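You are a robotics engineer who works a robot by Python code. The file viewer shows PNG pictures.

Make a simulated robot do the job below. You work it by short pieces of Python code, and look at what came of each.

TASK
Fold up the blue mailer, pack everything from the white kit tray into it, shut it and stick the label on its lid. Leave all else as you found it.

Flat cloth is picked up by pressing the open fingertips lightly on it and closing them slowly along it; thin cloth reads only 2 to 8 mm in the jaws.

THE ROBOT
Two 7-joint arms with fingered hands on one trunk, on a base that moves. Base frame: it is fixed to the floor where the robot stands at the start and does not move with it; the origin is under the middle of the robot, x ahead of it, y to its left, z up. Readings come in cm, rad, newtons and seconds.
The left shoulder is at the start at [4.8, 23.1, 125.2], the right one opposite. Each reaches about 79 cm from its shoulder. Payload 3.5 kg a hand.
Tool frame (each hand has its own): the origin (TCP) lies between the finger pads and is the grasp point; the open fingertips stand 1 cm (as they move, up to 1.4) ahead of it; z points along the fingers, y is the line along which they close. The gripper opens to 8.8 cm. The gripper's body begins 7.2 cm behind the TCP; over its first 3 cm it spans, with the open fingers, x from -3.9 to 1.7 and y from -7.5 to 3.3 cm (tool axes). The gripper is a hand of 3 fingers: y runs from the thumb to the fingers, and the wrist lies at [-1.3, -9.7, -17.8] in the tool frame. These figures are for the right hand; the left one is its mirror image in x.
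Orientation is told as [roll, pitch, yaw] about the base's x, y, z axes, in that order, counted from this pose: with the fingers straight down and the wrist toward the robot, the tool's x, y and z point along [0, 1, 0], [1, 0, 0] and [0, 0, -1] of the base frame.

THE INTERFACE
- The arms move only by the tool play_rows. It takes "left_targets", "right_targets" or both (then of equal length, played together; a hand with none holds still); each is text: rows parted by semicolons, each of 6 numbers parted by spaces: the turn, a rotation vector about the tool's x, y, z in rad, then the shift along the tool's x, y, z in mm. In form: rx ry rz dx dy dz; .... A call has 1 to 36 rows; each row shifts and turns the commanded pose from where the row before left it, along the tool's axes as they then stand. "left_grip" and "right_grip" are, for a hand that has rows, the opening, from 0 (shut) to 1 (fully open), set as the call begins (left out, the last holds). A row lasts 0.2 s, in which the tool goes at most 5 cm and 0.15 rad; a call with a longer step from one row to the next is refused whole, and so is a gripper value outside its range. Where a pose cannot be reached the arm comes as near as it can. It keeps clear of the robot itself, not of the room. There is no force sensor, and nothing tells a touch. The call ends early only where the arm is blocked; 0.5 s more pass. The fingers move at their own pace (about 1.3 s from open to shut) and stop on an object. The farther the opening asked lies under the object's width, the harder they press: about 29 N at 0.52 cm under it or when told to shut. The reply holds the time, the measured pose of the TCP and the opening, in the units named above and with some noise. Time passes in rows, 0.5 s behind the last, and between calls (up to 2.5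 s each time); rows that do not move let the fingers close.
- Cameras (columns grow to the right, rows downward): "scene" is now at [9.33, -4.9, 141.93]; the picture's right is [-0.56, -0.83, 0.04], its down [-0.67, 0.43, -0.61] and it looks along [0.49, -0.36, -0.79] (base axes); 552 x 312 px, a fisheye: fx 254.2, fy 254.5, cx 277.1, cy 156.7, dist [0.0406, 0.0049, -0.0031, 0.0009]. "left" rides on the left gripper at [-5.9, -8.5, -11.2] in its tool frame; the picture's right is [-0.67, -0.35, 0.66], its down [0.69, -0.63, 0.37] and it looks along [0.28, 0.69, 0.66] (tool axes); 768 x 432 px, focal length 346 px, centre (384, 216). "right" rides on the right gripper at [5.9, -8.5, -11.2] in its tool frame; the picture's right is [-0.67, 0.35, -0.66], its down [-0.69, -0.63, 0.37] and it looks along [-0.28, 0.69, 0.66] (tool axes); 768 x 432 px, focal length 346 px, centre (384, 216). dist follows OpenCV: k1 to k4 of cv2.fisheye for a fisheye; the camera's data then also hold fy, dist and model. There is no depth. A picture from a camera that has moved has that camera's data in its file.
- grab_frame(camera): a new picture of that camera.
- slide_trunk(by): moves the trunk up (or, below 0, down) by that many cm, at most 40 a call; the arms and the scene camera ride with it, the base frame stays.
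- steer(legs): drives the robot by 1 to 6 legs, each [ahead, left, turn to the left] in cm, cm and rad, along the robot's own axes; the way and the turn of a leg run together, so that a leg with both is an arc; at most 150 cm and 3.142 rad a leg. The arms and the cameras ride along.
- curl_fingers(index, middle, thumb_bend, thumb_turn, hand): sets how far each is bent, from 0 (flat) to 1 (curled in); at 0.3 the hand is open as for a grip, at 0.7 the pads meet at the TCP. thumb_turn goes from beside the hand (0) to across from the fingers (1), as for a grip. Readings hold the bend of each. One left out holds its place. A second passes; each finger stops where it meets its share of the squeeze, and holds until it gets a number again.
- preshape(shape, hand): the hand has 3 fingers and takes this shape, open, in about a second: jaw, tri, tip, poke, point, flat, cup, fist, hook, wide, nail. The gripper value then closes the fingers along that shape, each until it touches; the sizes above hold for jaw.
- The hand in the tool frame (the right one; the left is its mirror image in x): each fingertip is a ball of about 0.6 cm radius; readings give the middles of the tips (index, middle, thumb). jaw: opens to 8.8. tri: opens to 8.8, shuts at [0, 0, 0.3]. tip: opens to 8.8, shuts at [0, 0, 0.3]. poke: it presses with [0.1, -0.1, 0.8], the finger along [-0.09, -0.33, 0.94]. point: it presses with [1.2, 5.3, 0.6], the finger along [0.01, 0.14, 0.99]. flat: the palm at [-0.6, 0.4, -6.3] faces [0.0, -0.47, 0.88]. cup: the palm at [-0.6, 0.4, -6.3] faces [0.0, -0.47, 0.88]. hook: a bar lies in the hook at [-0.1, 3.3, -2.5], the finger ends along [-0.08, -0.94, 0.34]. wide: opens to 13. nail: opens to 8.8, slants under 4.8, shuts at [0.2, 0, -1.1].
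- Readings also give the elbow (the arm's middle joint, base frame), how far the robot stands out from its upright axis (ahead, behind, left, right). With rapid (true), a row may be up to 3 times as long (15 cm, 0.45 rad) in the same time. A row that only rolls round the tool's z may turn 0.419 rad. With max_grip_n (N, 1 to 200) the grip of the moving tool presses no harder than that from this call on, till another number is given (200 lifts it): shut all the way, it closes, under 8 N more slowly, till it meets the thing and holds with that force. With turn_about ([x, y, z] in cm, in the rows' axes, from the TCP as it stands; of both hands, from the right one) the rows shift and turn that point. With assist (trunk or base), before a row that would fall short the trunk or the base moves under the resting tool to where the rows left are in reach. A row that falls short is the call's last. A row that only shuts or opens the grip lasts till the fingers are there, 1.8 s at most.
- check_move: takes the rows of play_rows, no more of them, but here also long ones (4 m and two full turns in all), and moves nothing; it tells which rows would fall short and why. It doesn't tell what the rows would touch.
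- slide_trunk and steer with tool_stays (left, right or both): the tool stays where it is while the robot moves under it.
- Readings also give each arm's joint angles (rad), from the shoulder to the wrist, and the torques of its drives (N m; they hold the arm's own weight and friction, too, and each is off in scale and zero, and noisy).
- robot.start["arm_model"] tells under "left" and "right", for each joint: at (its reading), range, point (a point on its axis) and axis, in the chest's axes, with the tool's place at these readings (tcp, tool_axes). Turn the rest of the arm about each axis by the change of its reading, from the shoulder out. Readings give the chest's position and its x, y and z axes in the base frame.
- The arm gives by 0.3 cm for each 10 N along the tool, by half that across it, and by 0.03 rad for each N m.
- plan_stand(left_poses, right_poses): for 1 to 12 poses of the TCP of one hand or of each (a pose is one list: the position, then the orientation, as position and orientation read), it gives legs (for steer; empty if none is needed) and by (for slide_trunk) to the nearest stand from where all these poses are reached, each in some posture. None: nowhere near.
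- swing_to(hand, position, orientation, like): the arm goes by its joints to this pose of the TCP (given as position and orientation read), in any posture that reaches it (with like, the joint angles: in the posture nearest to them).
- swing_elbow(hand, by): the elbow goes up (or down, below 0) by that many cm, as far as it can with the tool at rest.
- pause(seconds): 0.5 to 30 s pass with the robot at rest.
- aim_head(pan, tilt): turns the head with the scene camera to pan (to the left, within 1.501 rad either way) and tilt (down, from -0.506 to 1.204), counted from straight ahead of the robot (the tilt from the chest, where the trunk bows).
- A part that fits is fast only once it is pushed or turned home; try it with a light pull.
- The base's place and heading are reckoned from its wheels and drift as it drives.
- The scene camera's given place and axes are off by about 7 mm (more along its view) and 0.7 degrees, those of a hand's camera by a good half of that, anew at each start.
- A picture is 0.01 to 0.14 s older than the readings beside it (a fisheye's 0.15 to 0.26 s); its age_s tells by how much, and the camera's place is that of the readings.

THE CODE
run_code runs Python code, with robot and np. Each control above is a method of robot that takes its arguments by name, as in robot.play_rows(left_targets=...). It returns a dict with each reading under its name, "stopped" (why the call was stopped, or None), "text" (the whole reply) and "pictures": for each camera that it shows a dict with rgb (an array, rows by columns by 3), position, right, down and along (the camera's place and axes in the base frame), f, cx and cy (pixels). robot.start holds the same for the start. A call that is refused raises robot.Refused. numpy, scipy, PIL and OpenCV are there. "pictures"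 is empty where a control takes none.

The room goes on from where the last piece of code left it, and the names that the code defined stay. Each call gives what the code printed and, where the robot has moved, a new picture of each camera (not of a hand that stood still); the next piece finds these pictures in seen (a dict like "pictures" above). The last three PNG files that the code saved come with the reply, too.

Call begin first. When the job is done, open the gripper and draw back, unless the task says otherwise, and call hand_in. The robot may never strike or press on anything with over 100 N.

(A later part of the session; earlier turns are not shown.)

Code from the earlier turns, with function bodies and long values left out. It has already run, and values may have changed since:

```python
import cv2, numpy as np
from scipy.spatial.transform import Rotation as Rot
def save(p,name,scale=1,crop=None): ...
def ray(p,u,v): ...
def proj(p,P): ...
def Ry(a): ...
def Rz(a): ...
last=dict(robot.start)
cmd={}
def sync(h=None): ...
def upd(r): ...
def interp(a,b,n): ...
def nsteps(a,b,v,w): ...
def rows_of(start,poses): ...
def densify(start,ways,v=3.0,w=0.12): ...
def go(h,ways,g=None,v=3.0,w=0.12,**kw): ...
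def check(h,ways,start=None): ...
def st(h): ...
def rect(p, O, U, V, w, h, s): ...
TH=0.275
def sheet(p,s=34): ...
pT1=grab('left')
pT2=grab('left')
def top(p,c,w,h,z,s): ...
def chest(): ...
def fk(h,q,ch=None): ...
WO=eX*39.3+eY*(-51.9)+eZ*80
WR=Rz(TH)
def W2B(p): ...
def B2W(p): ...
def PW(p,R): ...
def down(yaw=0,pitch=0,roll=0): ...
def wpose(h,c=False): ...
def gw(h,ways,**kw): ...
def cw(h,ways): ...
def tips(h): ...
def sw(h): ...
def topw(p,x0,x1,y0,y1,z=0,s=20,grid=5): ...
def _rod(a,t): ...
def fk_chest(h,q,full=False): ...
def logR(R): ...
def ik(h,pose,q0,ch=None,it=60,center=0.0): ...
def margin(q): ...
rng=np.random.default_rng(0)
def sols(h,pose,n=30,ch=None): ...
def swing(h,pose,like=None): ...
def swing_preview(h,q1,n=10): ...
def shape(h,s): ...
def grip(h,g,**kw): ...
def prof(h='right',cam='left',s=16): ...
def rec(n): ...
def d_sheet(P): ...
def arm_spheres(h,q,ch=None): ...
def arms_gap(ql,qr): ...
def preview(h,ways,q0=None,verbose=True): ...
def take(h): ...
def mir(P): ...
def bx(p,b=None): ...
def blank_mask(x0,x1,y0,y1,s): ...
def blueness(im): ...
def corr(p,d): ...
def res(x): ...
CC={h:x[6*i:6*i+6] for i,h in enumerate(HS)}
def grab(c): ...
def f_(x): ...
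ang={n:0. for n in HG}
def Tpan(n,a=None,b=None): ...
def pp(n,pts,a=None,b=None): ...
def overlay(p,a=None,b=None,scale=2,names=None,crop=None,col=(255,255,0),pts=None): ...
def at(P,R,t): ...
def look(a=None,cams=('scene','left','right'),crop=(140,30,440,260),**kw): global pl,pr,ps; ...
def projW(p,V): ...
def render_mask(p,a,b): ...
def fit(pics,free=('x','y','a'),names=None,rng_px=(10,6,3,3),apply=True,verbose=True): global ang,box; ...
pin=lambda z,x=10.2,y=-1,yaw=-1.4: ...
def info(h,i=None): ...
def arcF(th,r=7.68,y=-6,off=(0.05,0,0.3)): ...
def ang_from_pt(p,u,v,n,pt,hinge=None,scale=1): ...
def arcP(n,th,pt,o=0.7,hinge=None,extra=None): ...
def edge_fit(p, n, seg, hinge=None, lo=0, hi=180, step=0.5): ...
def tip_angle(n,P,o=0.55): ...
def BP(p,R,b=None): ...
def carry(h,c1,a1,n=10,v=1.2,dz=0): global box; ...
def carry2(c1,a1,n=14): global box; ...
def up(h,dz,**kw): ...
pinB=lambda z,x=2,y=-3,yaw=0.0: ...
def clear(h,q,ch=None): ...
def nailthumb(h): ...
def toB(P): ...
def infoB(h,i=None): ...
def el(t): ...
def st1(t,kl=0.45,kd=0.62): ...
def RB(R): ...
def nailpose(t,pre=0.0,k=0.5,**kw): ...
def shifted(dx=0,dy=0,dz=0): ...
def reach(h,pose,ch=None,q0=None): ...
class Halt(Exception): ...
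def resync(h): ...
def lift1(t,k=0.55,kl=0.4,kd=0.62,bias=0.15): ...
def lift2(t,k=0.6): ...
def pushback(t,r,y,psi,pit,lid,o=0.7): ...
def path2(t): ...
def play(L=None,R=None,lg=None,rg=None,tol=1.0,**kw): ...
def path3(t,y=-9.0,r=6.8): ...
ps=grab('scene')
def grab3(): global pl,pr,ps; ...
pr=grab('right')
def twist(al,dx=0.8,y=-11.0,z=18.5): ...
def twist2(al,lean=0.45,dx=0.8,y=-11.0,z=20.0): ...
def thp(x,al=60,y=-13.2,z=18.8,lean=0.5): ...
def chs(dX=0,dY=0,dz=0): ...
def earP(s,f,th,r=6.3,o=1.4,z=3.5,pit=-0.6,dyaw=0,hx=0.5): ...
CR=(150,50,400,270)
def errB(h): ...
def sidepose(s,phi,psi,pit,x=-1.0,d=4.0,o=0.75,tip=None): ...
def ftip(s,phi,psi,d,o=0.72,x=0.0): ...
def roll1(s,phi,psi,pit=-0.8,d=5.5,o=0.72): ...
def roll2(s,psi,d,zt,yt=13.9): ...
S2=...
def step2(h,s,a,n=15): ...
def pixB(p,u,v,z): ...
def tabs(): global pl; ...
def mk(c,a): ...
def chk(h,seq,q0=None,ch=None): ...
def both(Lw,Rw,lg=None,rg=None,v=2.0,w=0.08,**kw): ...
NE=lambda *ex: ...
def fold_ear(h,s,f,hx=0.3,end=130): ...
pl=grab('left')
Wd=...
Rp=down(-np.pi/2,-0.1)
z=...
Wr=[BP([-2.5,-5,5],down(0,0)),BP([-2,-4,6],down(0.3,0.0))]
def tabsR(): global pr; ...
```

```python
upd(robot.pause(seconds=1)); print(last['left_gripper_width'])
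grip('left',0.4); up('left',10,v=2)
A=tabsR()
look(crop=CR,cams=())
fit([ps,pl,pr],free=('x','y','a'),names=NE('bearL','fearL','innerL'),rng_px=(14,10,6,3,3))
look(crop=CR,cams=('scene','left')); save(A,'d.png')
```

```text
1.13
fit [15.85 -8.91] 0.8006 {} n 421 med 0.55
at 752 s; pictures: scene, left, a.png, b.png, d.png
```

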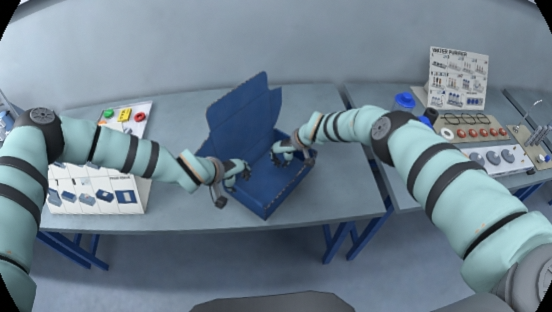

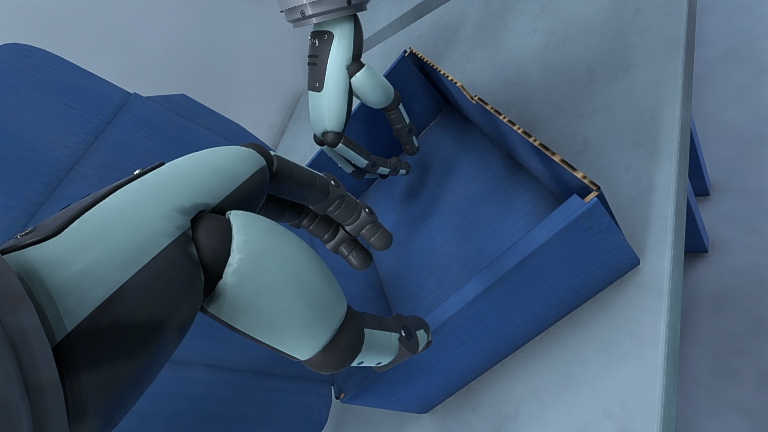

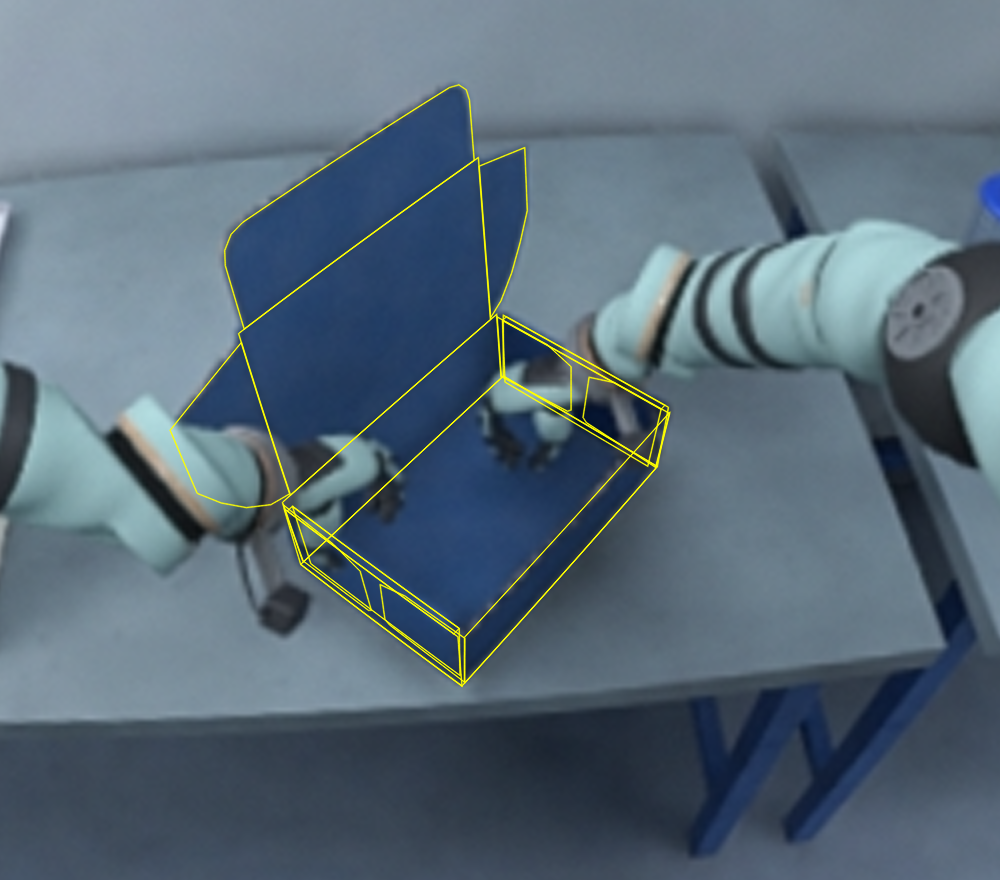

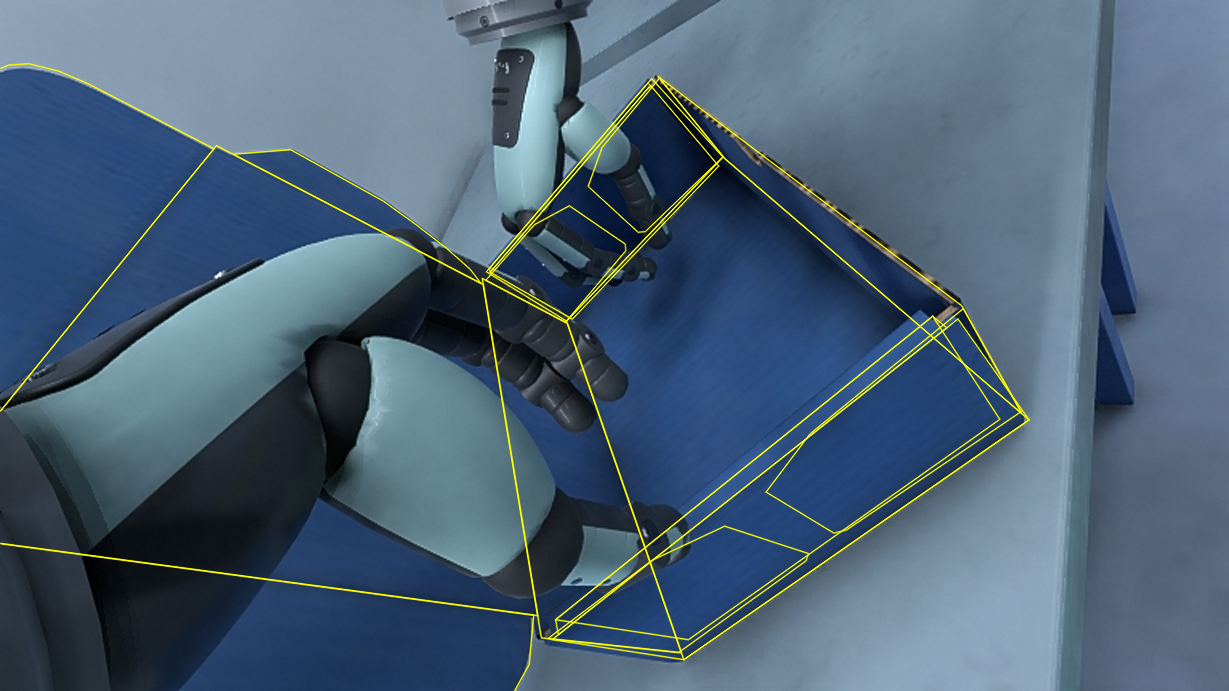

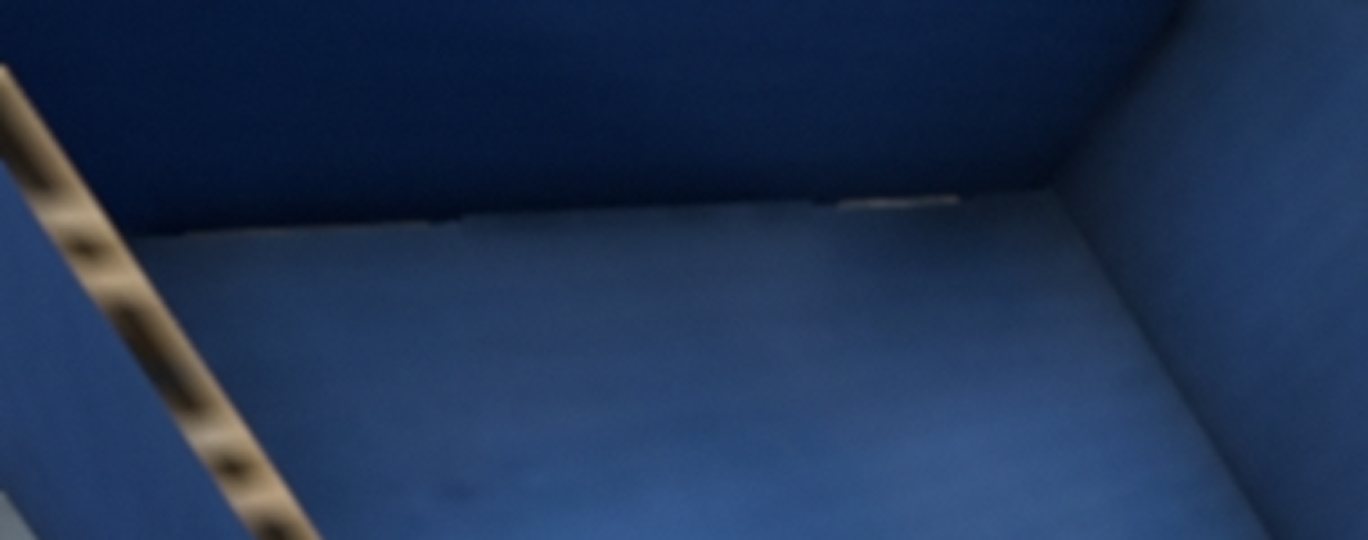

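```python
ang.update(bearL=90,fearL=90)
Wr=[BP([-3,-6,11],down(0.1,0)),BP([-8.7,-9.3,11],down(0,0))]
Wl=[BP([-3,12,14],down(-1.0,0)),BP([-8.7,9.3,11],down(0,0))]
gw('right',Wr,g=0.35,v=3)
preview('left',Wl); print(cw('left',Wl+[BP([-8.7,9.3,5.2],down(0,0))]))
print({k:v for k,v in last.items() if 'stand' in k or 'base' in k or 'robot' in k}); print([k for k in last])
```

```text
left preview {'sheet': 28.2, 'table': 15.8, 'jars': 34.8, 'wall': 61.9} gap 1.7 ikerr 0.01 margin 0.02 q [ 1.59 -0.04 -1.99  1.17  1.77 -1.63  2.98]
every row is in reach
left fingertips at the last pose, as now bent (base frame): [[58.8, -44.9, 85.0], [57.6, -44.1, 85.0], [56.2, -48.8, 85.0]]
{'robot x, y, heading': [14.06, -54.59, 0.281], 'stands out': [62.2, 25.0, 39.8, 39.7]}
['stopped', 'text', 'time_s', 'left_position', 'left_orientation', 'left_gripper_width', 'left_shape', 'left_bend', 'left_fingertips', 'left_joint angles', 'left_joint torques', 'left_elbow', 'right_position', 'right_orientation', 'right_gripper_width', 'right_shape', 'right_bend', 'right_fingertips', 'right_joint angles', 'right_joint torques', 'right_elbow', 'trunk travel left (down, up)', 'robot x, y, heading', 'stands out', 'chest position', 'chest axes', 'head pan, tilt', 'pictures', 'arm_model', "left joints allow a turn about the tool's z of", "right joints allow a turn about the tool's z of", 'taken', 'right hand out of reach, approached as far as the arm can', 'stopped in row 15 (right hand)', 'left hand out of reach, approached as far as the arm can']
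at 754 s; pictures: scene, right
```

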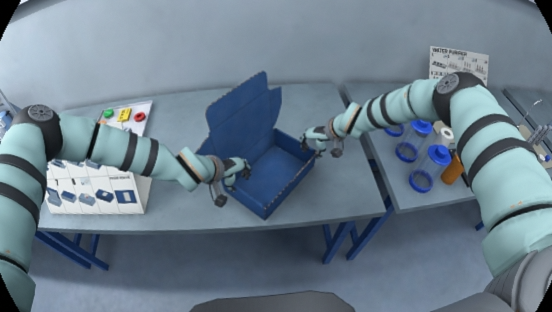

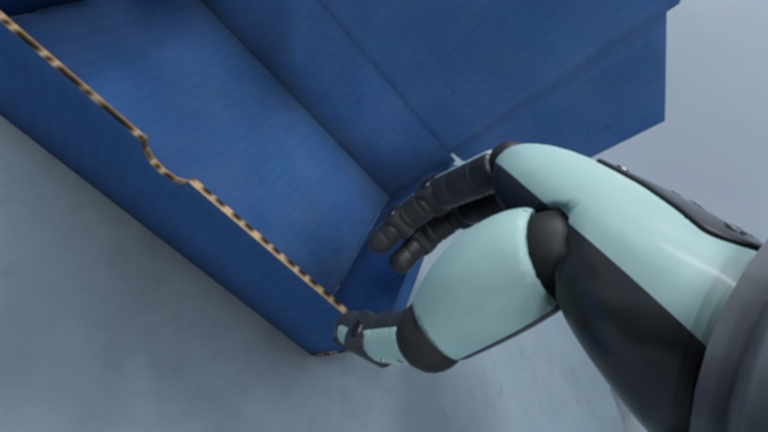

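```python
gw('left',Wl,g=0.35,v=3)
both(BP([-8.7,9.3,5.2],down(0,0)),BP([-8.7,-9.3,5.2],down(0,0)),v=1.5)
play(L=[cmd['left']],R=[cmd['right']],lg=0.0,rg=0.0,max_grip_n=10); infoB('left'); infoB('right')
carry2((21,-2),0.0,n=16); sw('left'); sw('right')
play(L=[cmd['left']],R=[cmd['right']],lg=0.35,rg=0.35,max_grip_n=200)
both(BP([-8.7,9.3,12],down(0,0)),BP([-8.7,-9.3,12],down(0,0)),v=2.5)
both(BP([-14,17,20],down(-0.3,-0.2)),BP([-14,-17,20],down(0.3,-0.2)),v=3)
look(crop=CR,cams=())
fit([ps,pl,pr],free=('x','y','a'),names=NE('bearL','fearL','innerL'),rng_px=(14,10,6,3,3))
look(crop=CR)
```

```text
left errB [0.13 0.1  0.17] tipB [[-8.23, 8.76, 4.89], [-8.17, 10.33, 5.11], [-9.3, 9.26, 5.08]] tq [11.37, 0.62, 4.06, -0.18, -0.4, -0.21, -0.01]
right errB [-0.02  0.11  0.14] tipB [[-8.34, -8.62, 5.01], [-8.29, -10.1, 5.12], [-9.58, -9.13, 5.06]] tq [16.19, 5.46, 2.64, -1.86, 0.09, 0.25, 0.06]
left W [12.25  7.5   5.46] rpy [0.001 0.    0.002] err [-0.05  0.2   0.26] ang 0.002 w 0.01 bend [0.7, 0.71, 0.7, 1.0] q [ 1.31  0.53 -1.95  1.35  0.8  -0.87  2.06]
right W [ 12.12 -11.09   5.23] rpy [-0.001 -0.003 -0.005] err [-0.18  0.21  0.03] ang 0.006 w 0.0 bend [0.7, 0.71, 0.68, 1.0] q [ 1.45  0.34 -2.16  1.28  0.9  -0.82  2.24]
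fit [20.81 -2.01] -0.0136 {} n 668 med 0.41
at 771 s; pictures: scene, right, left, a.png, b.png, c.png
```

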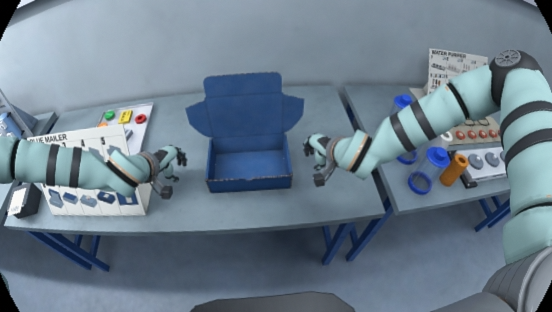

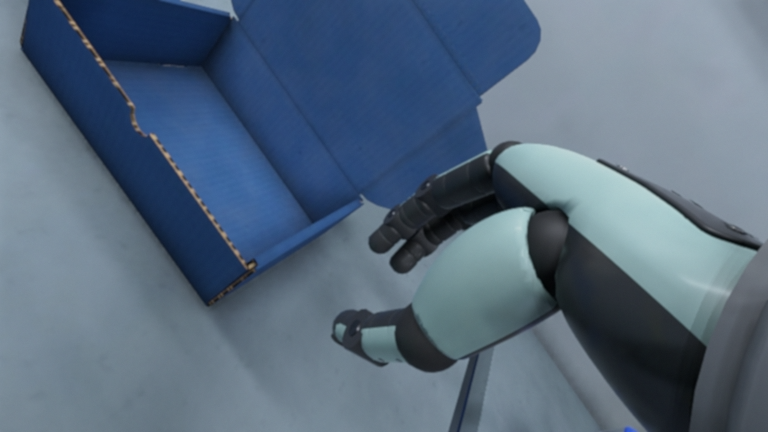

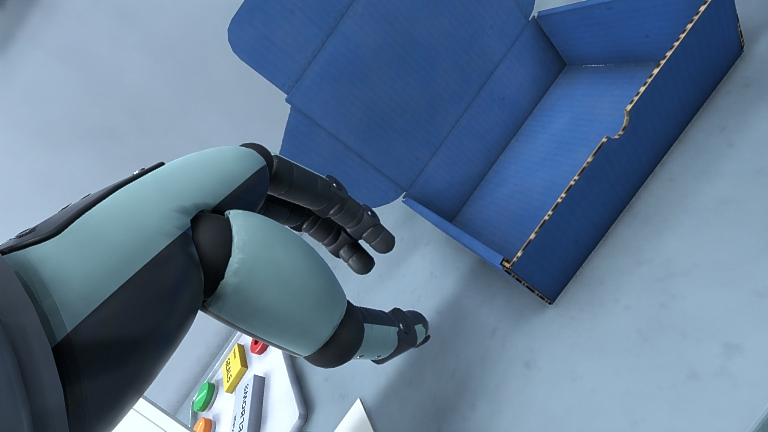

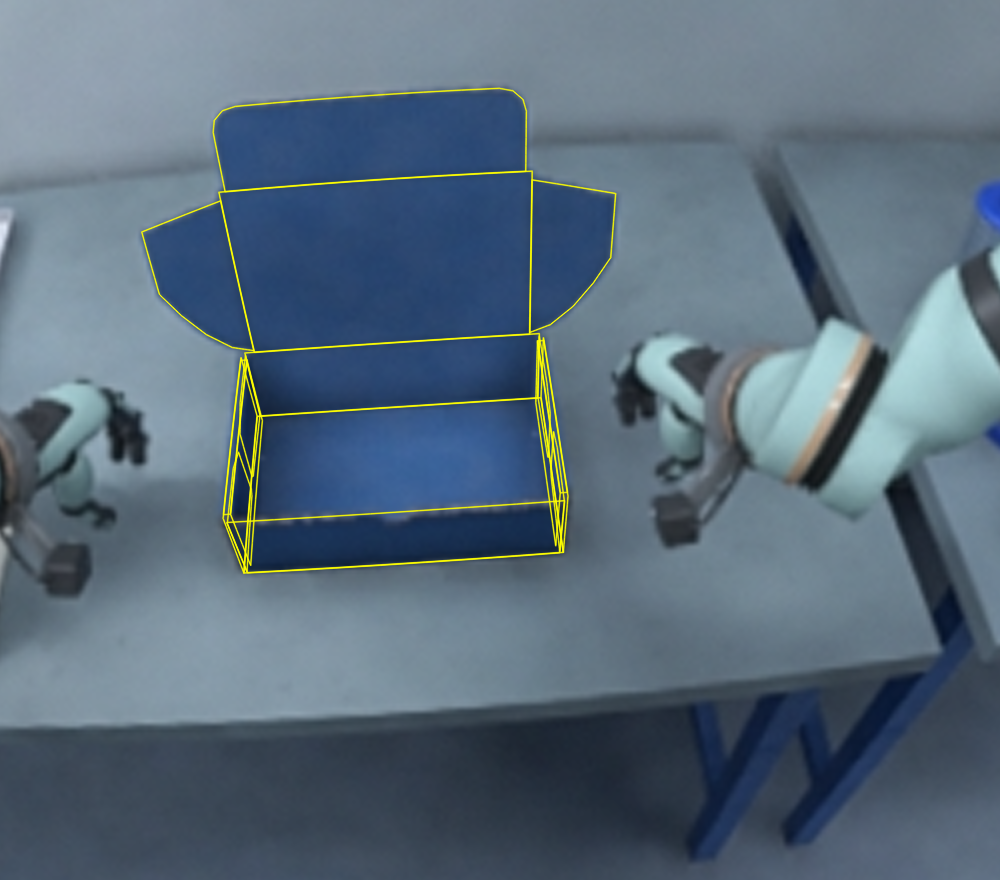

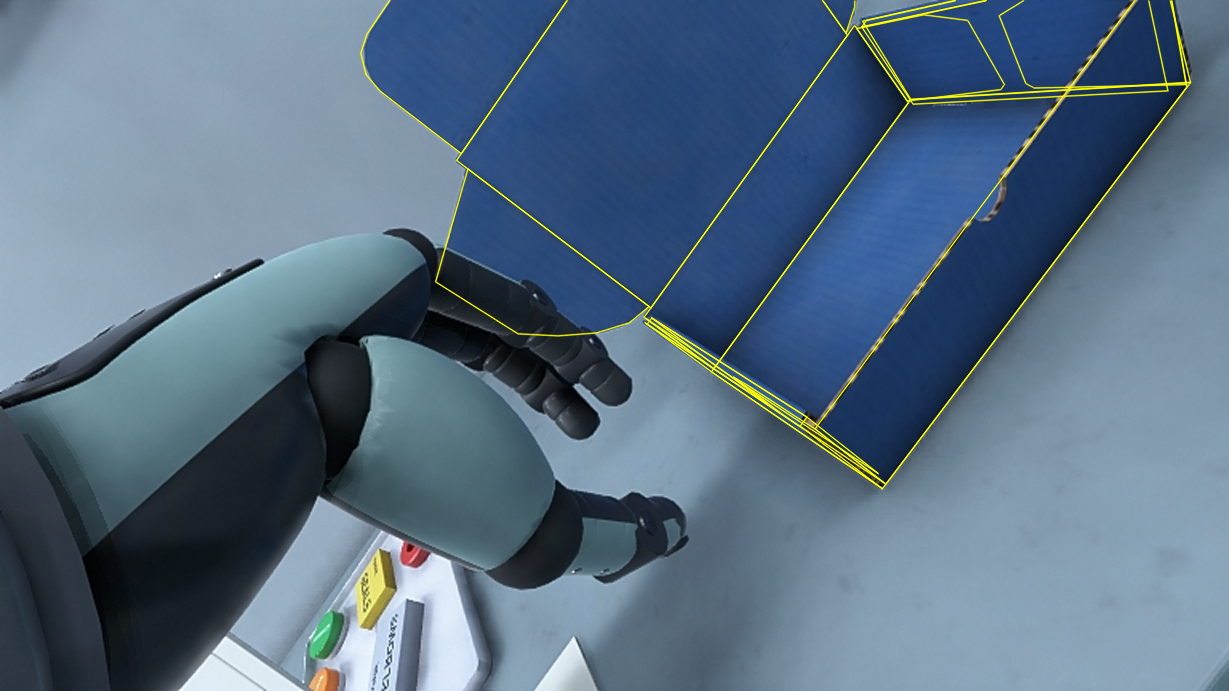

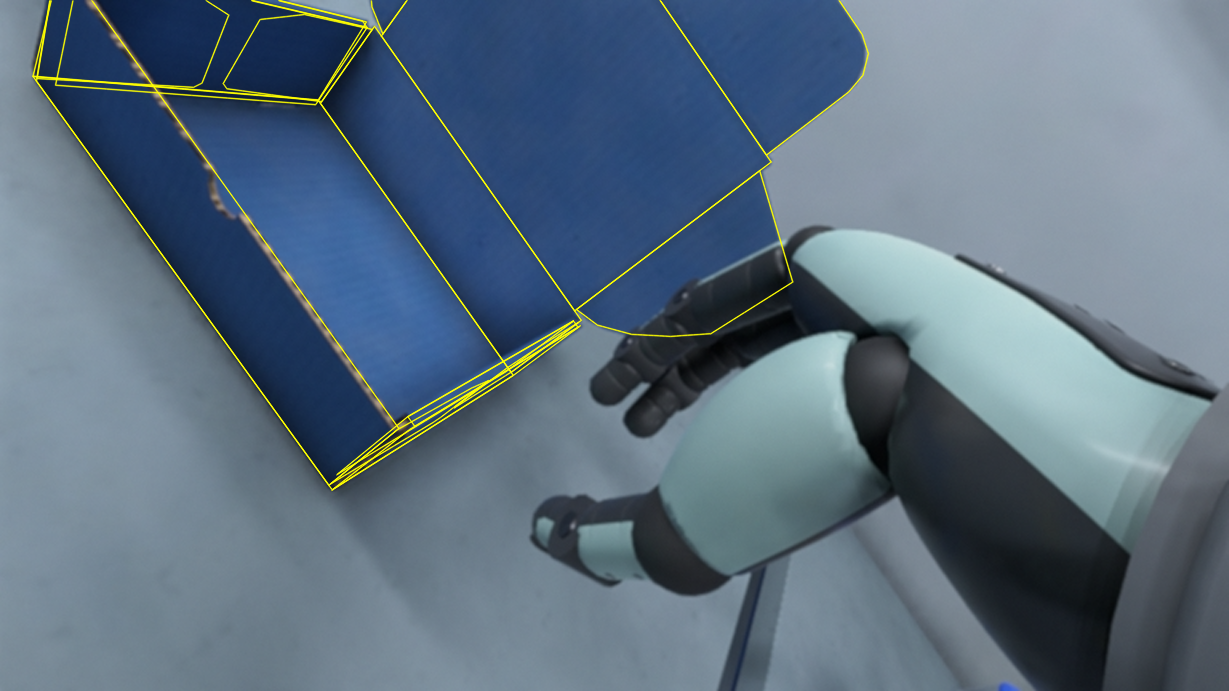

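```python
T1=corr(pT1,CC['left']); T2=corr(pT2,CC['left'])
print(B2W(np.array(T1['position'])),B2W(np.array(T2['position'])),WO)
save(np.hstack([topw(T1,25,72,38,85,z=2,s=15),topw(T2,25,72,38,85,z=2,s=15)]),'d.png')
save(np.vstack([T1['rgb'],T2['rgb']]),'e.png')
```

```text
[28.332 61.506 51.007] [23.667 49.967 51.807] [ 51.917 -39.278  80.   ]
at 771 s; pictures: d.png, e.png
```

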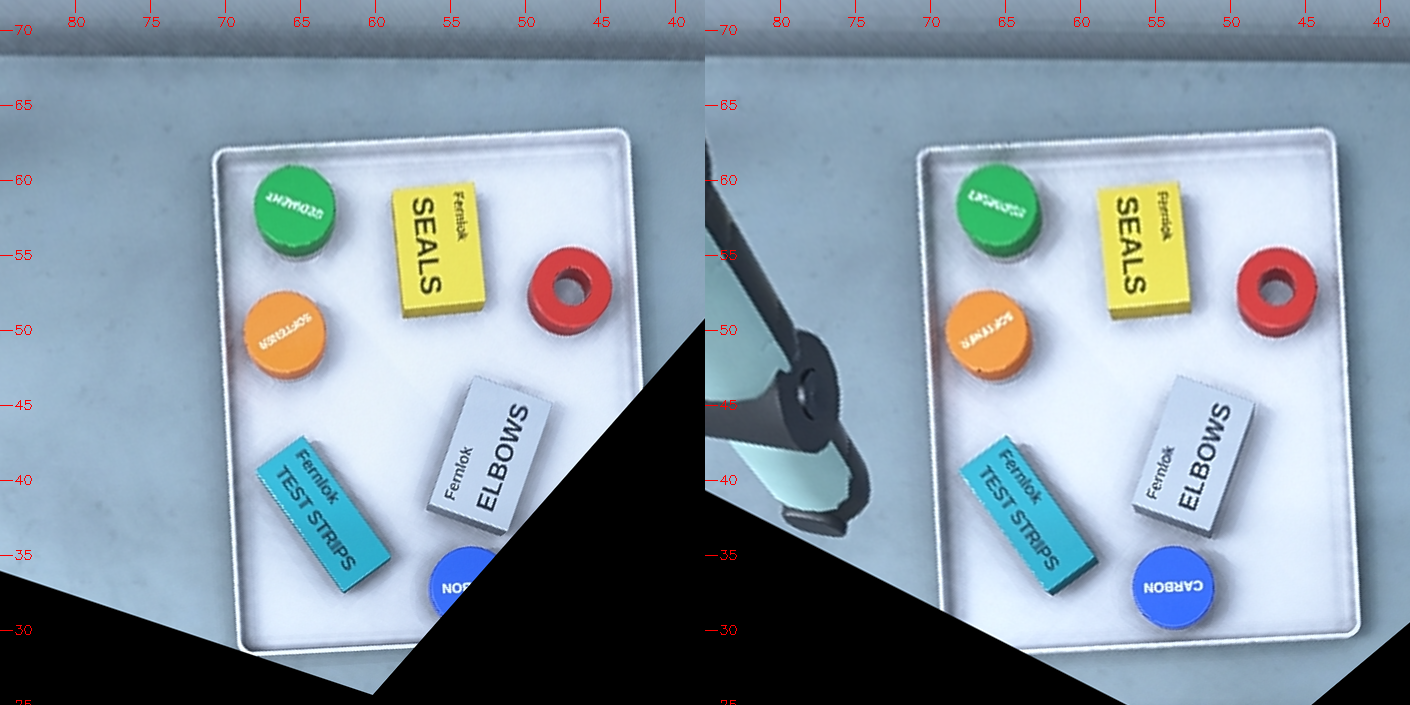

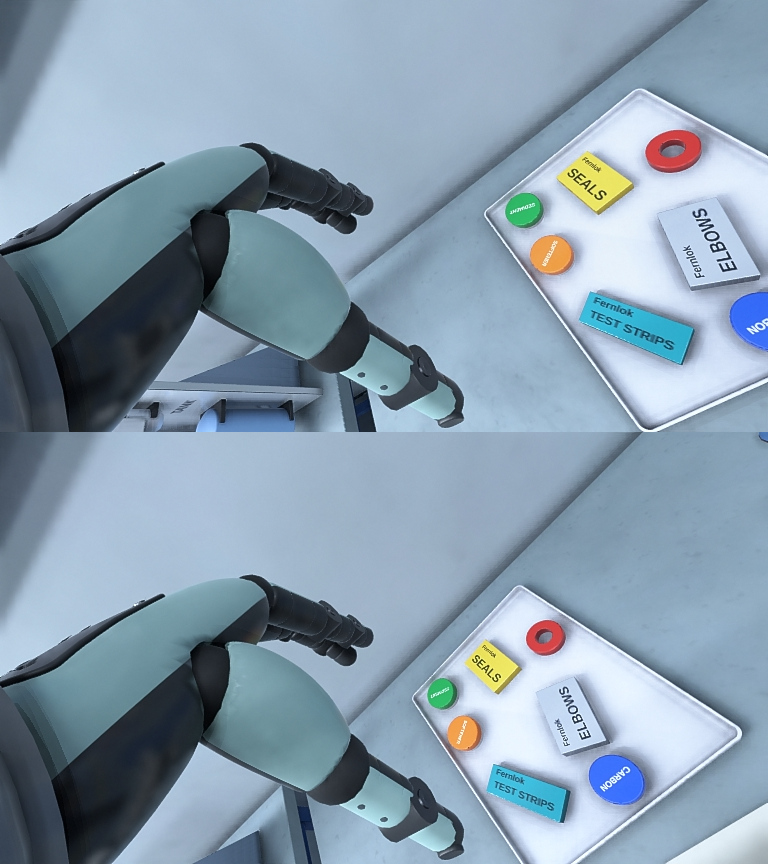

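```python
def rob():
    x,y,a=last['robot x, y, heading']; return np.r_[B2W(np.array([x,y,80.]))[:2],a-TH]
print(rob(),chest(),last['trunk travel left (down, up)'])
Wr=[(np.array([-5,-30,20.]),down(0.8,-0.2)),(np.array([-25,-45,8.]),down(1.7,-0.1)),(np.array([-32,-48,-2.]),down(1.9,-0.2))]
preview('right',Wr); print(cw('right',Wr))
```

```text
[-40.592  -4.457   0.006] (array([ 11.64, -55.13, 130.35]), array([[ 0.961, -0.276,  0.018],
       [ 0.276,  0.961,  0.005],
       [-0.019, -0.   ,  1.   ]])) [-37.1, 8.4]
right preview {'sheet': 54.0, 'table': 23.4, 'jars': 18.1, 'wall': 64.1} gap 27.6 ikerr 0.01 margin 0.31 q [-0.03  1.28 -1.07  1.29 -1.1   1.26  0.12]
every row is in reach
right fingertips at the last pose, as now bent (base frame): [[32.4, -92.6, 78.1], [33.7, -91.8, 78.2], [35.3, -95.8, 77.4]]
at 771 s; pictures: scene
```

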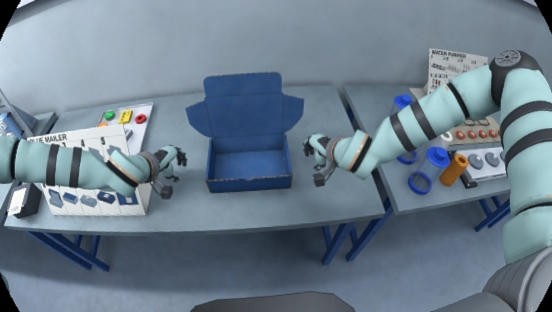

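```python
gw('right',Wr,g=0.0,v=4); sw('right')
pr=grab('right'); pB1=pr
def drawW(p,lines,scale=1.6,col=(255,255,0),im=None):
    if im is None: im=cv2.resize(p['rgb'],None,fx=scale,fy=scale,interpolation=cv2.INTER_CUBIC).copy()
    for L in lines:
        L=np.array(L,float); V=np.vstack([np.linspace(L[i],L[i+1],10) for i in range(len(L)-1)]); B=np.array([W2B(v) for v in V])
        ok=(B-p['position'])@p['along']>2; q=(proj(p,B)+.5)*scale-.5
        for i in range(len(q)-1):
            if ok[i] and ok[i+1] and np.abs(q[i:i+2]).max()<5000: cv2.line(im,tuple(np.round(q[i]*16).astype(int)),tuple(np.round(q[i+1]*16).astype(int)),col,1,cv2.LINE_AA,4)
    return im
rx,ry,ra=rob()
circ=lambda r,z:[[rx+r*np.cos(t),ry+r*np.sin(t),z] for t in np.linspace(0,2*np.pi,25)]
save(drawW(pr,[circ(17,0),circ(25,-60),[[rx,ry,-80],[rx,ry,40]],[[-0.55,-44,0],[-0.55,105,0]]]),'d.png')
```

```text
right W [-31.97 -48.    -1.91] rpy [-0.001 -0.199  1.899] err [ 0.03 -0.    0.09] ang 0.002 w 0.01 bend [0.72, 0.72, 0.74, 1.0] q [ 0.04  1.31 -1.19  1.32 -1.    1.2   0.1 ]
at 775 s; pictures: scene, right, d.png
```

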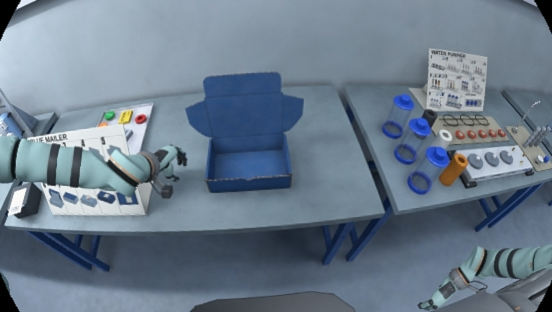

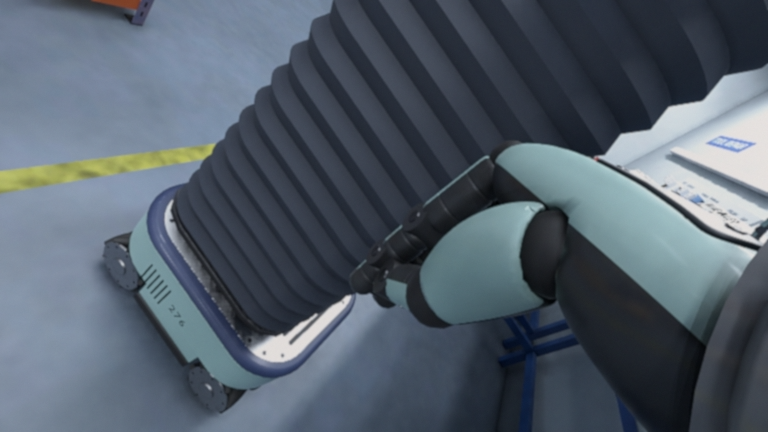

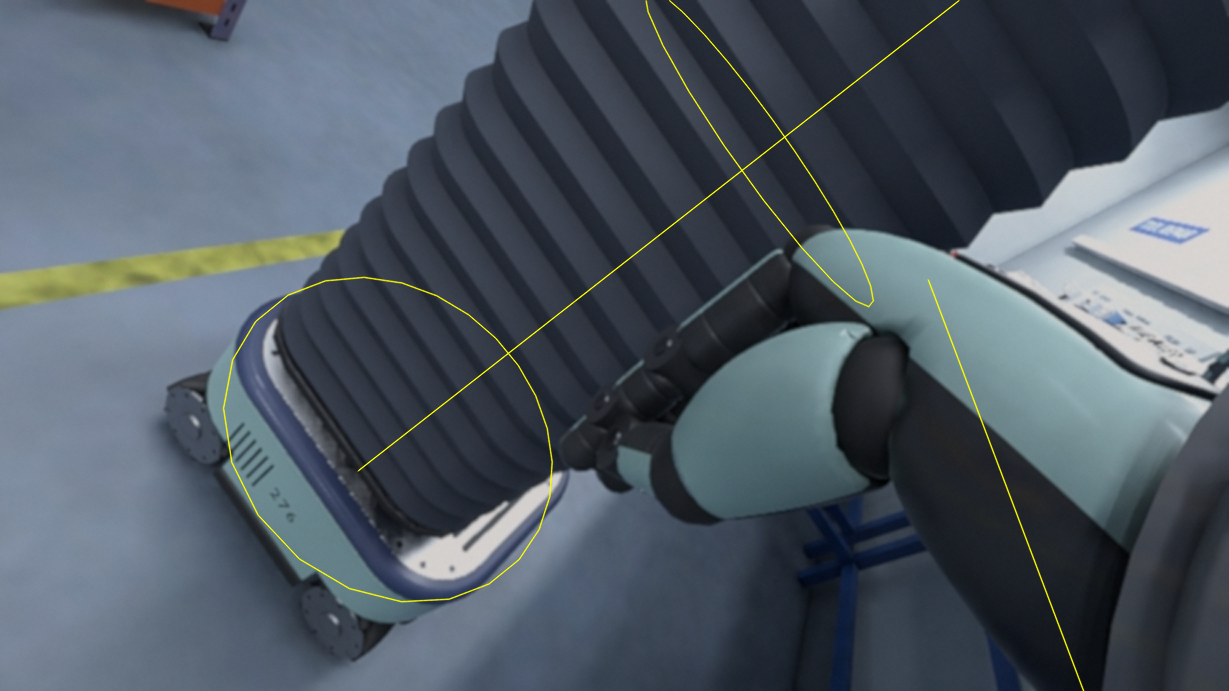

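```python
Wr=[(np.array([-48,-44,-8.]),down(1.1,-0.3)),(np.array([-56,-42,-10.]),down(1.0,-0.45))]
preview('right',Wr); s_=cw('right',Wr); print(s_)
gw('right',Wr,v=4); pB2=grab('right')
def rrect(xf,xb,w,r,z):
    P=[]
    for cx,cy,a0 in ((xf-r,w-r,0),(-xb+r,w-r,1),(-xb+r,-w+r,2),(xf-r,-w+r,3)):
        for t in np.linspace(0,np.pi/2,5)+a0*np.pi/2: P.append([rx+cx+r*np.cos(t),ry+cy+r*np.sin(t),z])
    return P+[P[0]]
Ls=[rrect(17,21,17,7,z) for z in (0,-25,-52)]
save(drawW(pB1,Ls),'d.png'); save(drawW(pB2,Ls),'e.png')
```

```text
right preview {'sheet': 82.5, 'table': 28.1, 'jars': 28.3, 'wall': 97.3} gap 35.6 ikerr 2.83 margin 0.16 q [-0.51  0.69 -0.9   0.45 -0.6   1.77 -0.6 ]
right hand would fall short: row 2 (row 2: the arm is stretched; short by 2.6 cm and 0.052 rad; the last pose is in reach with the trunk moved by -10.0 cm; with assist the robot looks for a place from which the rows are in reach)
right fingertips at the last pose, as now bent (base frame): [[8.8, -94.9, 69.8], [10.3, -94.9, 69.8], [9.5, -94.6, 70.1]]
Traceback (most recent call last):
  File "code139", line 3, in <module>
    gw('right',Wr,v=4); pB2=grab('right')
    ~~^^^^^^^^^^^^^^^^
  File "code15", line 12, in gw
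    return go(h,[PW(*a) for a in ways],**kw)
  File "code6", line 60, in go
    return play(L=P,lg=g,**kw) if h=='left' else play(R=P,rg=g,**kw)
                                                 ~~~~^^^^^^^^^^^^^^^
  File "code76", line 23, in play
    raise Halt(str(r['stopped'])+str(odd))
Halt: None['right hand out of reach, approached as far as the arm can: row 10 (row 10: the arm is stretched; short by 2.9 cm and 0.052 rad)']
at 779 s; pictures: scene, right
```

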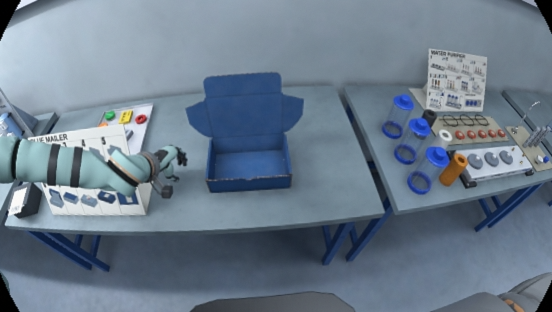

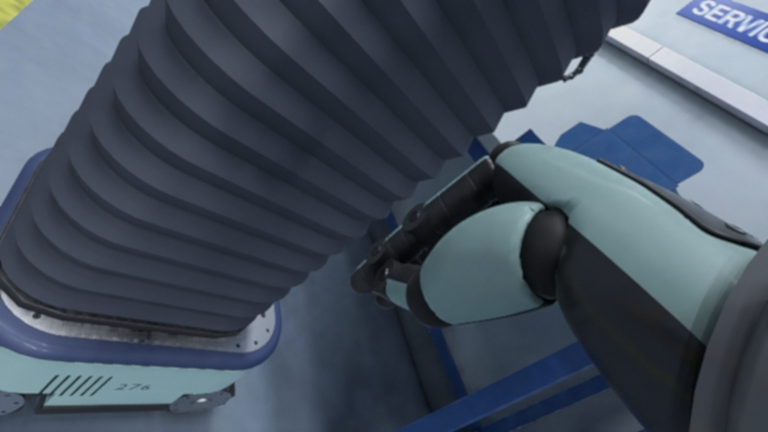

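```python
resync('right'); pB2=grab('right')
def rrect(xf,xb,w,r,z):
    P=[]
    for cx,cy,a0 in ((xf-r,w-r,0),(-xb+r,w-r,1),(-xb+r,-w+r,2),(xf-r,-w+r,3)):
        for t in np.linspace(0,np.pi/2,5)+a0*np.pi/2: P.append([rx+cx+r*np.cos(t),ry+cy+r*np.sin(t),z])
    return P+[P[0]]
def support(p,u,v):
    o=B2W(np.array(p['position']))-np.array([rx,ry,0]); d=WR.T@ray(p,u,v); n=np.array([d[1],-d[0]]); n/=np.linalg.norm(n); s=o[:2]@n
    if s<0: n,s=-n,-s
    t=-(o[:2]@d[:2])/(d[:2]@d[:2]); return 'dir %.2f ext %.1f z %.0f'%(np.arctan2(n[1],n[0]),s,o[2]+t*d[2])
for u,v in ((650,128),(706,100),(603,152),(335,12),(311,35),(292,45),(255,90),(226,127)): print(1,support(pB1,u,v))
for u,v in ((527,106),(490,133),(445,175),(412,196),(385,217),(348,245),(315,275),(566,75),(140,28),(90,92),(60,135)): print(2,support(pB2,u,v))
Ls=[rrect(16,21,16,7,z) for z in (0,-25,-52)]
save(drawW(pB1,Ls),'d.png'); save(drawW(pB2,Ls),'e.png')
```

```text
1 dir -0.19 ext 16.6 z 14
1 dir -0.19 ext 16.9 z 19
1 dir -0.18 ext 16.3 z 8
1 dir -2.62 ext 21.8 z -8
1 dir -2.61 ext 22.3 z -12
1 dir -2.59 ext 23.4 z -15
1 dir -2.59 ext 23.6 z -24
1 dir -2.59 ext 23.6 z -34
2 dir -0.85 ext 18.5 z 4
2 dir -0.84 ext 18.2 z -2
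2 dir -0.86 ext 18.9 z -9
2 dir -0.85 ext 18.4 z -15
2 dir -0.85 ext 18.4 z -20
2 dir -0.84 ext 18.2 z -28
2 dir -0.85 ext 18.7 z -36
2 dir -0.85 ext 18.4 z 9
2 dir 3.08 ext 21.0 z -24
2 dir 3.09 ext 21.6 z -34
2 dir 3.10 ext 21.8 z -42
at 780 s; pictures: scene, d.png, e.png
```

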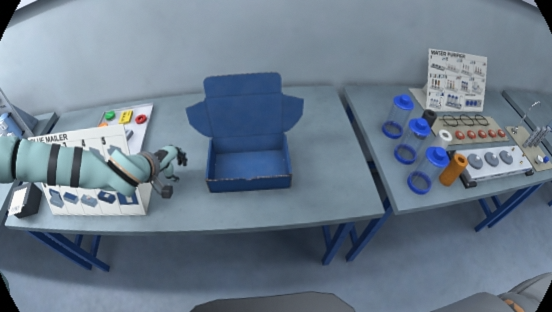

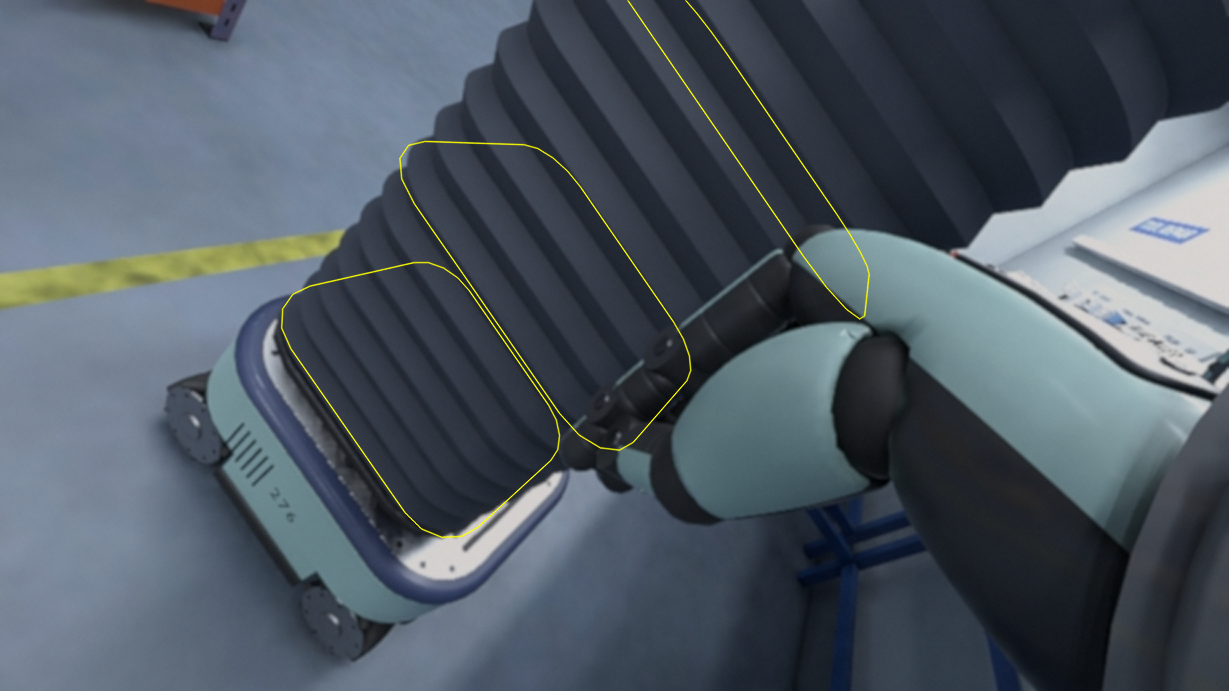

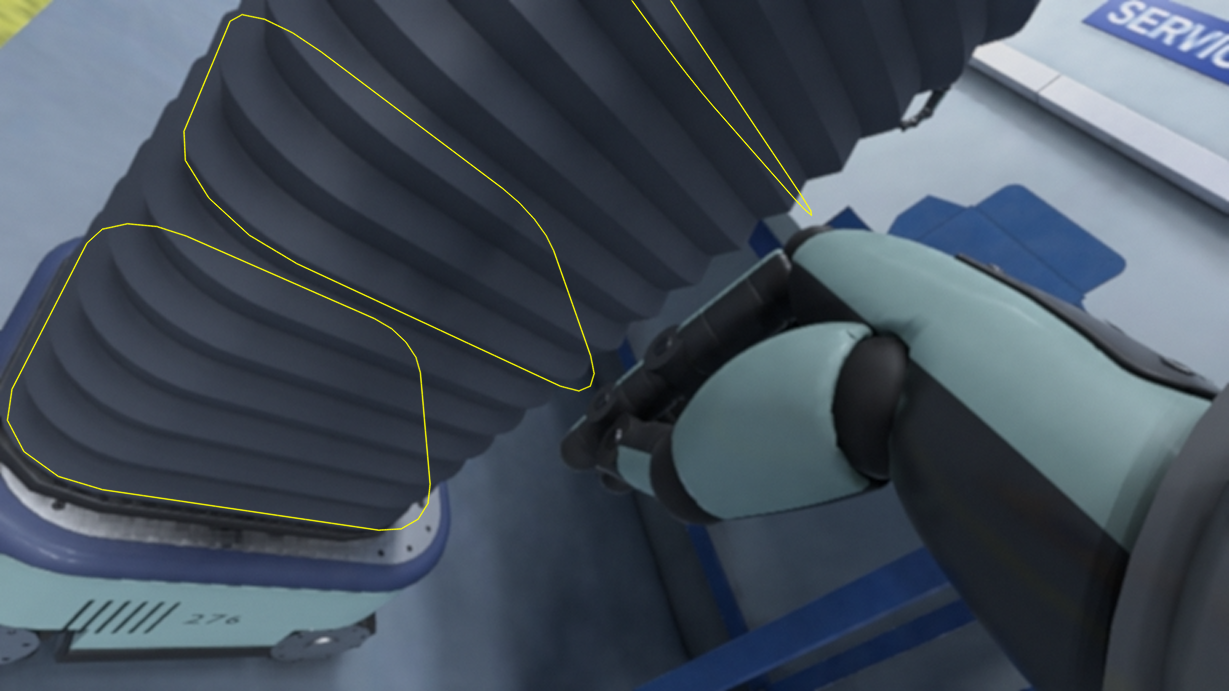

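```python
def chW(X,Y,a,z):
    cx=np.interp(z,[116.2,130.35,139],[0.3,-2.5,-3.0]); pit=np.interp(z,[116.2,130.35,139],[0.124,0.019,0.0])
    c=np.array([X,Y,z-80])+Rz(a)@np.array([cx,0,0]); return W2B(c),WR@Rz(a)@Ry(pit)
def fam(h,P,ch,n=25):
    out=[]
    for i in range(n):
        q0=np.array([rng.uniform(0.3,2.2),rng.uniform(0,1.6),rng.uniform(-2.4,0),1.0,rng.uniform(-1.5,1.5),rng.uniform(-1.2,1),rng.uniform(-1,2)])
        q,ep,er,pts=ik(h,PW(*P),q0,ch,it=50)
        if ep<0.15 and er<0.01: out.append((q,margin(q),float(clear(h,q,ch)['sheet']),B2W(pts[3])))
    return out
def lean(ax,t): return Rot.from_rotvec(np.array([np.sin(ax),-np.cos(ax),0])*t).as_matrix()  # tool z tips toward direction ax
G={'green':((58,65.4),Rz(0)@lean(0,0.3)@down(-0.6)),'orange':((49.7,66),down(-0.3)),'yellow':((55.5,55.8),lean(0.08,0.45)@down(-1.49)),
   'ring':((52.7,47),down(-0.1,-0.1)),'grey':((41.7,52.3),down(-1.92)),'teal':((37.7,63.5),down(-0.97)),'blue':((32.8,53.8),down(-1.57))}
print((lean(0,0.3)@down(0))[:,2])
for st in ((-22,50,-1.0,131),(-22,55,-1.25,131)):
    ch=chW(*st); P,Q,pts,_=fk('left',np.zeros(7),ch); print(st,'shoulder',B2W(pts[1]).round(1))
    for k,(xy,R) in G.items():
        F=fam('left',(np.r_[xy,1.6],R),ch,n=12)
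        if not F: print('  ',k,'none'); continue
        b=max(F,key=lambda f:min(f[1]*20,f[2]))
        print('  ',k,len(F),'sheet range',min(f[2] for f in F),max(f[2] for f in F),'best',b[0].round(2),round(b[1],2),b[2],b[3].round(0))
```

```text
[ 0.296  0.    -0.955]
(-22, 50, -1.0, 131) shoulder [-0.9 62.  51. ]
   green 10 sheet range -1.7 2.4 best [ 0.49  1.01 -2.37  0.35 -1.06 -0.66 -2.1 ] 0.19 2.4 [25. 66. 35.]
   orange 12 sheet range -3.5 9.1 best [ 0.06  1.37 -1.05  1.11  0.   -0.14  2.14] 0.86 7.3 [25. 76. 43.]
   yellow 10 sheet range -0.2 3.6 best [ 0.61  0.99 -2.25  0.32 -1.72 -0.85 -2.37] 0.29 3.6 [26. 63. 36.]
   ring 11 sheet range -4.7 9.2 best [ 0.87  1.09 -1.96  0.98  0.57 -0.52  2.44] 0.57 9.0 [28. 59. 42.]
   grey 12 sheet range -4.2 10.1 best [ 0.72  1.18 -1.99  0.78  0.09  1.06  0.5 ] 0.58 9.9 [28. 64. 42.]
   teal 8 sheet range 1.1 6.6 best [-0.24  1.44 -0.86  1.45  1.14  0.22  0.21] 0.91 3.8 [23. 80. 45.]
   blue 11 sheet range -3.1 7.0 best [ 0.12  1.42 -1.13  1.49  0.01  0.3   0.9 ] 1.02 5.2 [25. 75. 44.]
(-22, 55, -1.25, 131) shoulder [ 1.4 61.4 51. ]
   green 7 sheet range -4.4 7.4 best [ 0.02  1.25 -1.38  0.69  1.61  0.55  0.3 ] 0.66 7.4 [28. 69. 39.]
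   orange 12 sheet range -3.4 10.3 best [-0.15  1.48 -1.18  1.23  2.37  0.35 -0.13] 0.5 10.3 [29. 72. 46.]
   yellow 7 sheet range -1.0 7.8 best [ 0.07  1.24 -1.09  0.69  0.45  0.55  0.33] 0.66 7.8 [28. 68. 39.]
   ring 9 sheet range -5.2 10.6 best [ 0.56  1.3  -1.65  1.12  0.52 -0.62  2.52] 0.48 10.6 [31. 60. 43.]
   grey 12 sheet range -5.0 12.2 best [ 0.43  1.37 -1.76  0.96  0.25  0.96  0.43] 0.8 11.9 [31. 64. 43.]
   teal 8 sheet range -1.4 6.6 best [-0.2   1.55 -1.3   1.54  1.61  0.66 -0.16] 0.96 6.6 [29. 73. 48.]
   blue 7 sheet range -3.2 7.7 best [-0.25  1.48 -0.93  1.57  0.76  0.32  0.25] 0.9 6.8 [29. 73. 46.]
at 780 s; pictures: none, as the robot has not moved
```

```python
def RF(p,R):  # robot frame -> W
    x,y,a=rob(); return (np.array([x,y,0])+Rz(a)@np.array(p,float),Rz(a)@R)
def drive(X,Y,a=None,**kw):
    x,y,a0=rob(); legs=[]
    if a is not None and abs(a-a0)>0.004: legs.append([0,0,float(a-a0)]); a0=a
    d=Rz(-a0)@np.array([X-x,Y-y,0])
    if np.linalg.norm(d)>0.2: legs.append([float(d[0]),float(d[1]),0])
    t0=last['time_s']; r=upd(robot.steer(legs=legs,**kw)); sync(); print('drive',r['stopped'],rob().round(3),'dt',round(last['time_s']-t0,1))
    if r['stopped']: raise Halt(r['stopped'])
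Wr=[RF([0,-42,0],down(1.0,-0.3)),RF([12,-40,6],down(0.6,-0.2))]
gw('right',Wr,v=4)
TP=lambda:RF([37.6,33.9,36],down(0.05))
Wl=[(np.array([3,16,34.]),down(-0.15,-0.1)),TP()]
preview('left',Wl); print(cw('left',Wl))
gw('left',Wl,g=0.8,v=4); sw('left'); print(B2W(np.array(last['left_elbow'])).round(1))
q=np.array(last['left_joint angles'])
for st in [(-40.6,-4.5,a) for a in (-0.4,-0.8,-1.25)]+[(-22,Y,-1.25) for Y in (15,35,55)]:
    print(st,{k:float(v) for k,v in clear('left',q,chW(*st,130.35)).items()})
```

```text
left preview {'sheet': 20.7, 'table': 28.5, 'jars': 67.6, 'wall': 62.5} gap 35.1 ikerr 0.0 margin 0.14 q [ 2.09  1.85 -2.19  2.38  1.38 -1.05  1.42]
every row is in reach
left fingertips at the last pose, as now bent (base frame): [[42.9, -11.3, 115.8], [42.4, -9.9, 115.8], [38.7, -12.3, 115.9]]
left W [-3.05 29.54 36.06] rpy [-0.    -0.001  0.058] err [ 0.15 -0.13  0.06] ang 0.002 w 6.77 bend [0.38, 0.38, 0.39, 0.99] q [ 2.05  1.88 -2.1   2.38  1.43 -1.08  1.39]
[-34.9  47.7  60.9]
(-40.6, -4.5, -0.4) {'sheet': 27.5, 'table': 41.9, 'jars': 69.5, 'wall': 60.2}
(-40.6, -4.5, -0.8) {'sheet': 33.7, 'table': 41.9, 'jars': 51.3, 'wall': 57.7}
(-40.6, -4.5, -1.25) {'sheet': 38.5, 'table': 41.9, 'jars': 33.4, 'wall': 54.1}
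(-22, 15, -1.25) {'sheet': 26.1, 'table': 41.9, 'jars': 49.1, 'wall': 35.5}
(-22, 35, -1.25) {'sheet': 24.1, 'table': 41.9, 'jars': 67.2, 'wall': 35.5}
(-22, 55, -1.25) {'sheet': 15.0, 'table': 41.9, 'jars': 86.2, 'wall': 35.5}
at 786 s; pictures: scene, right, left
```

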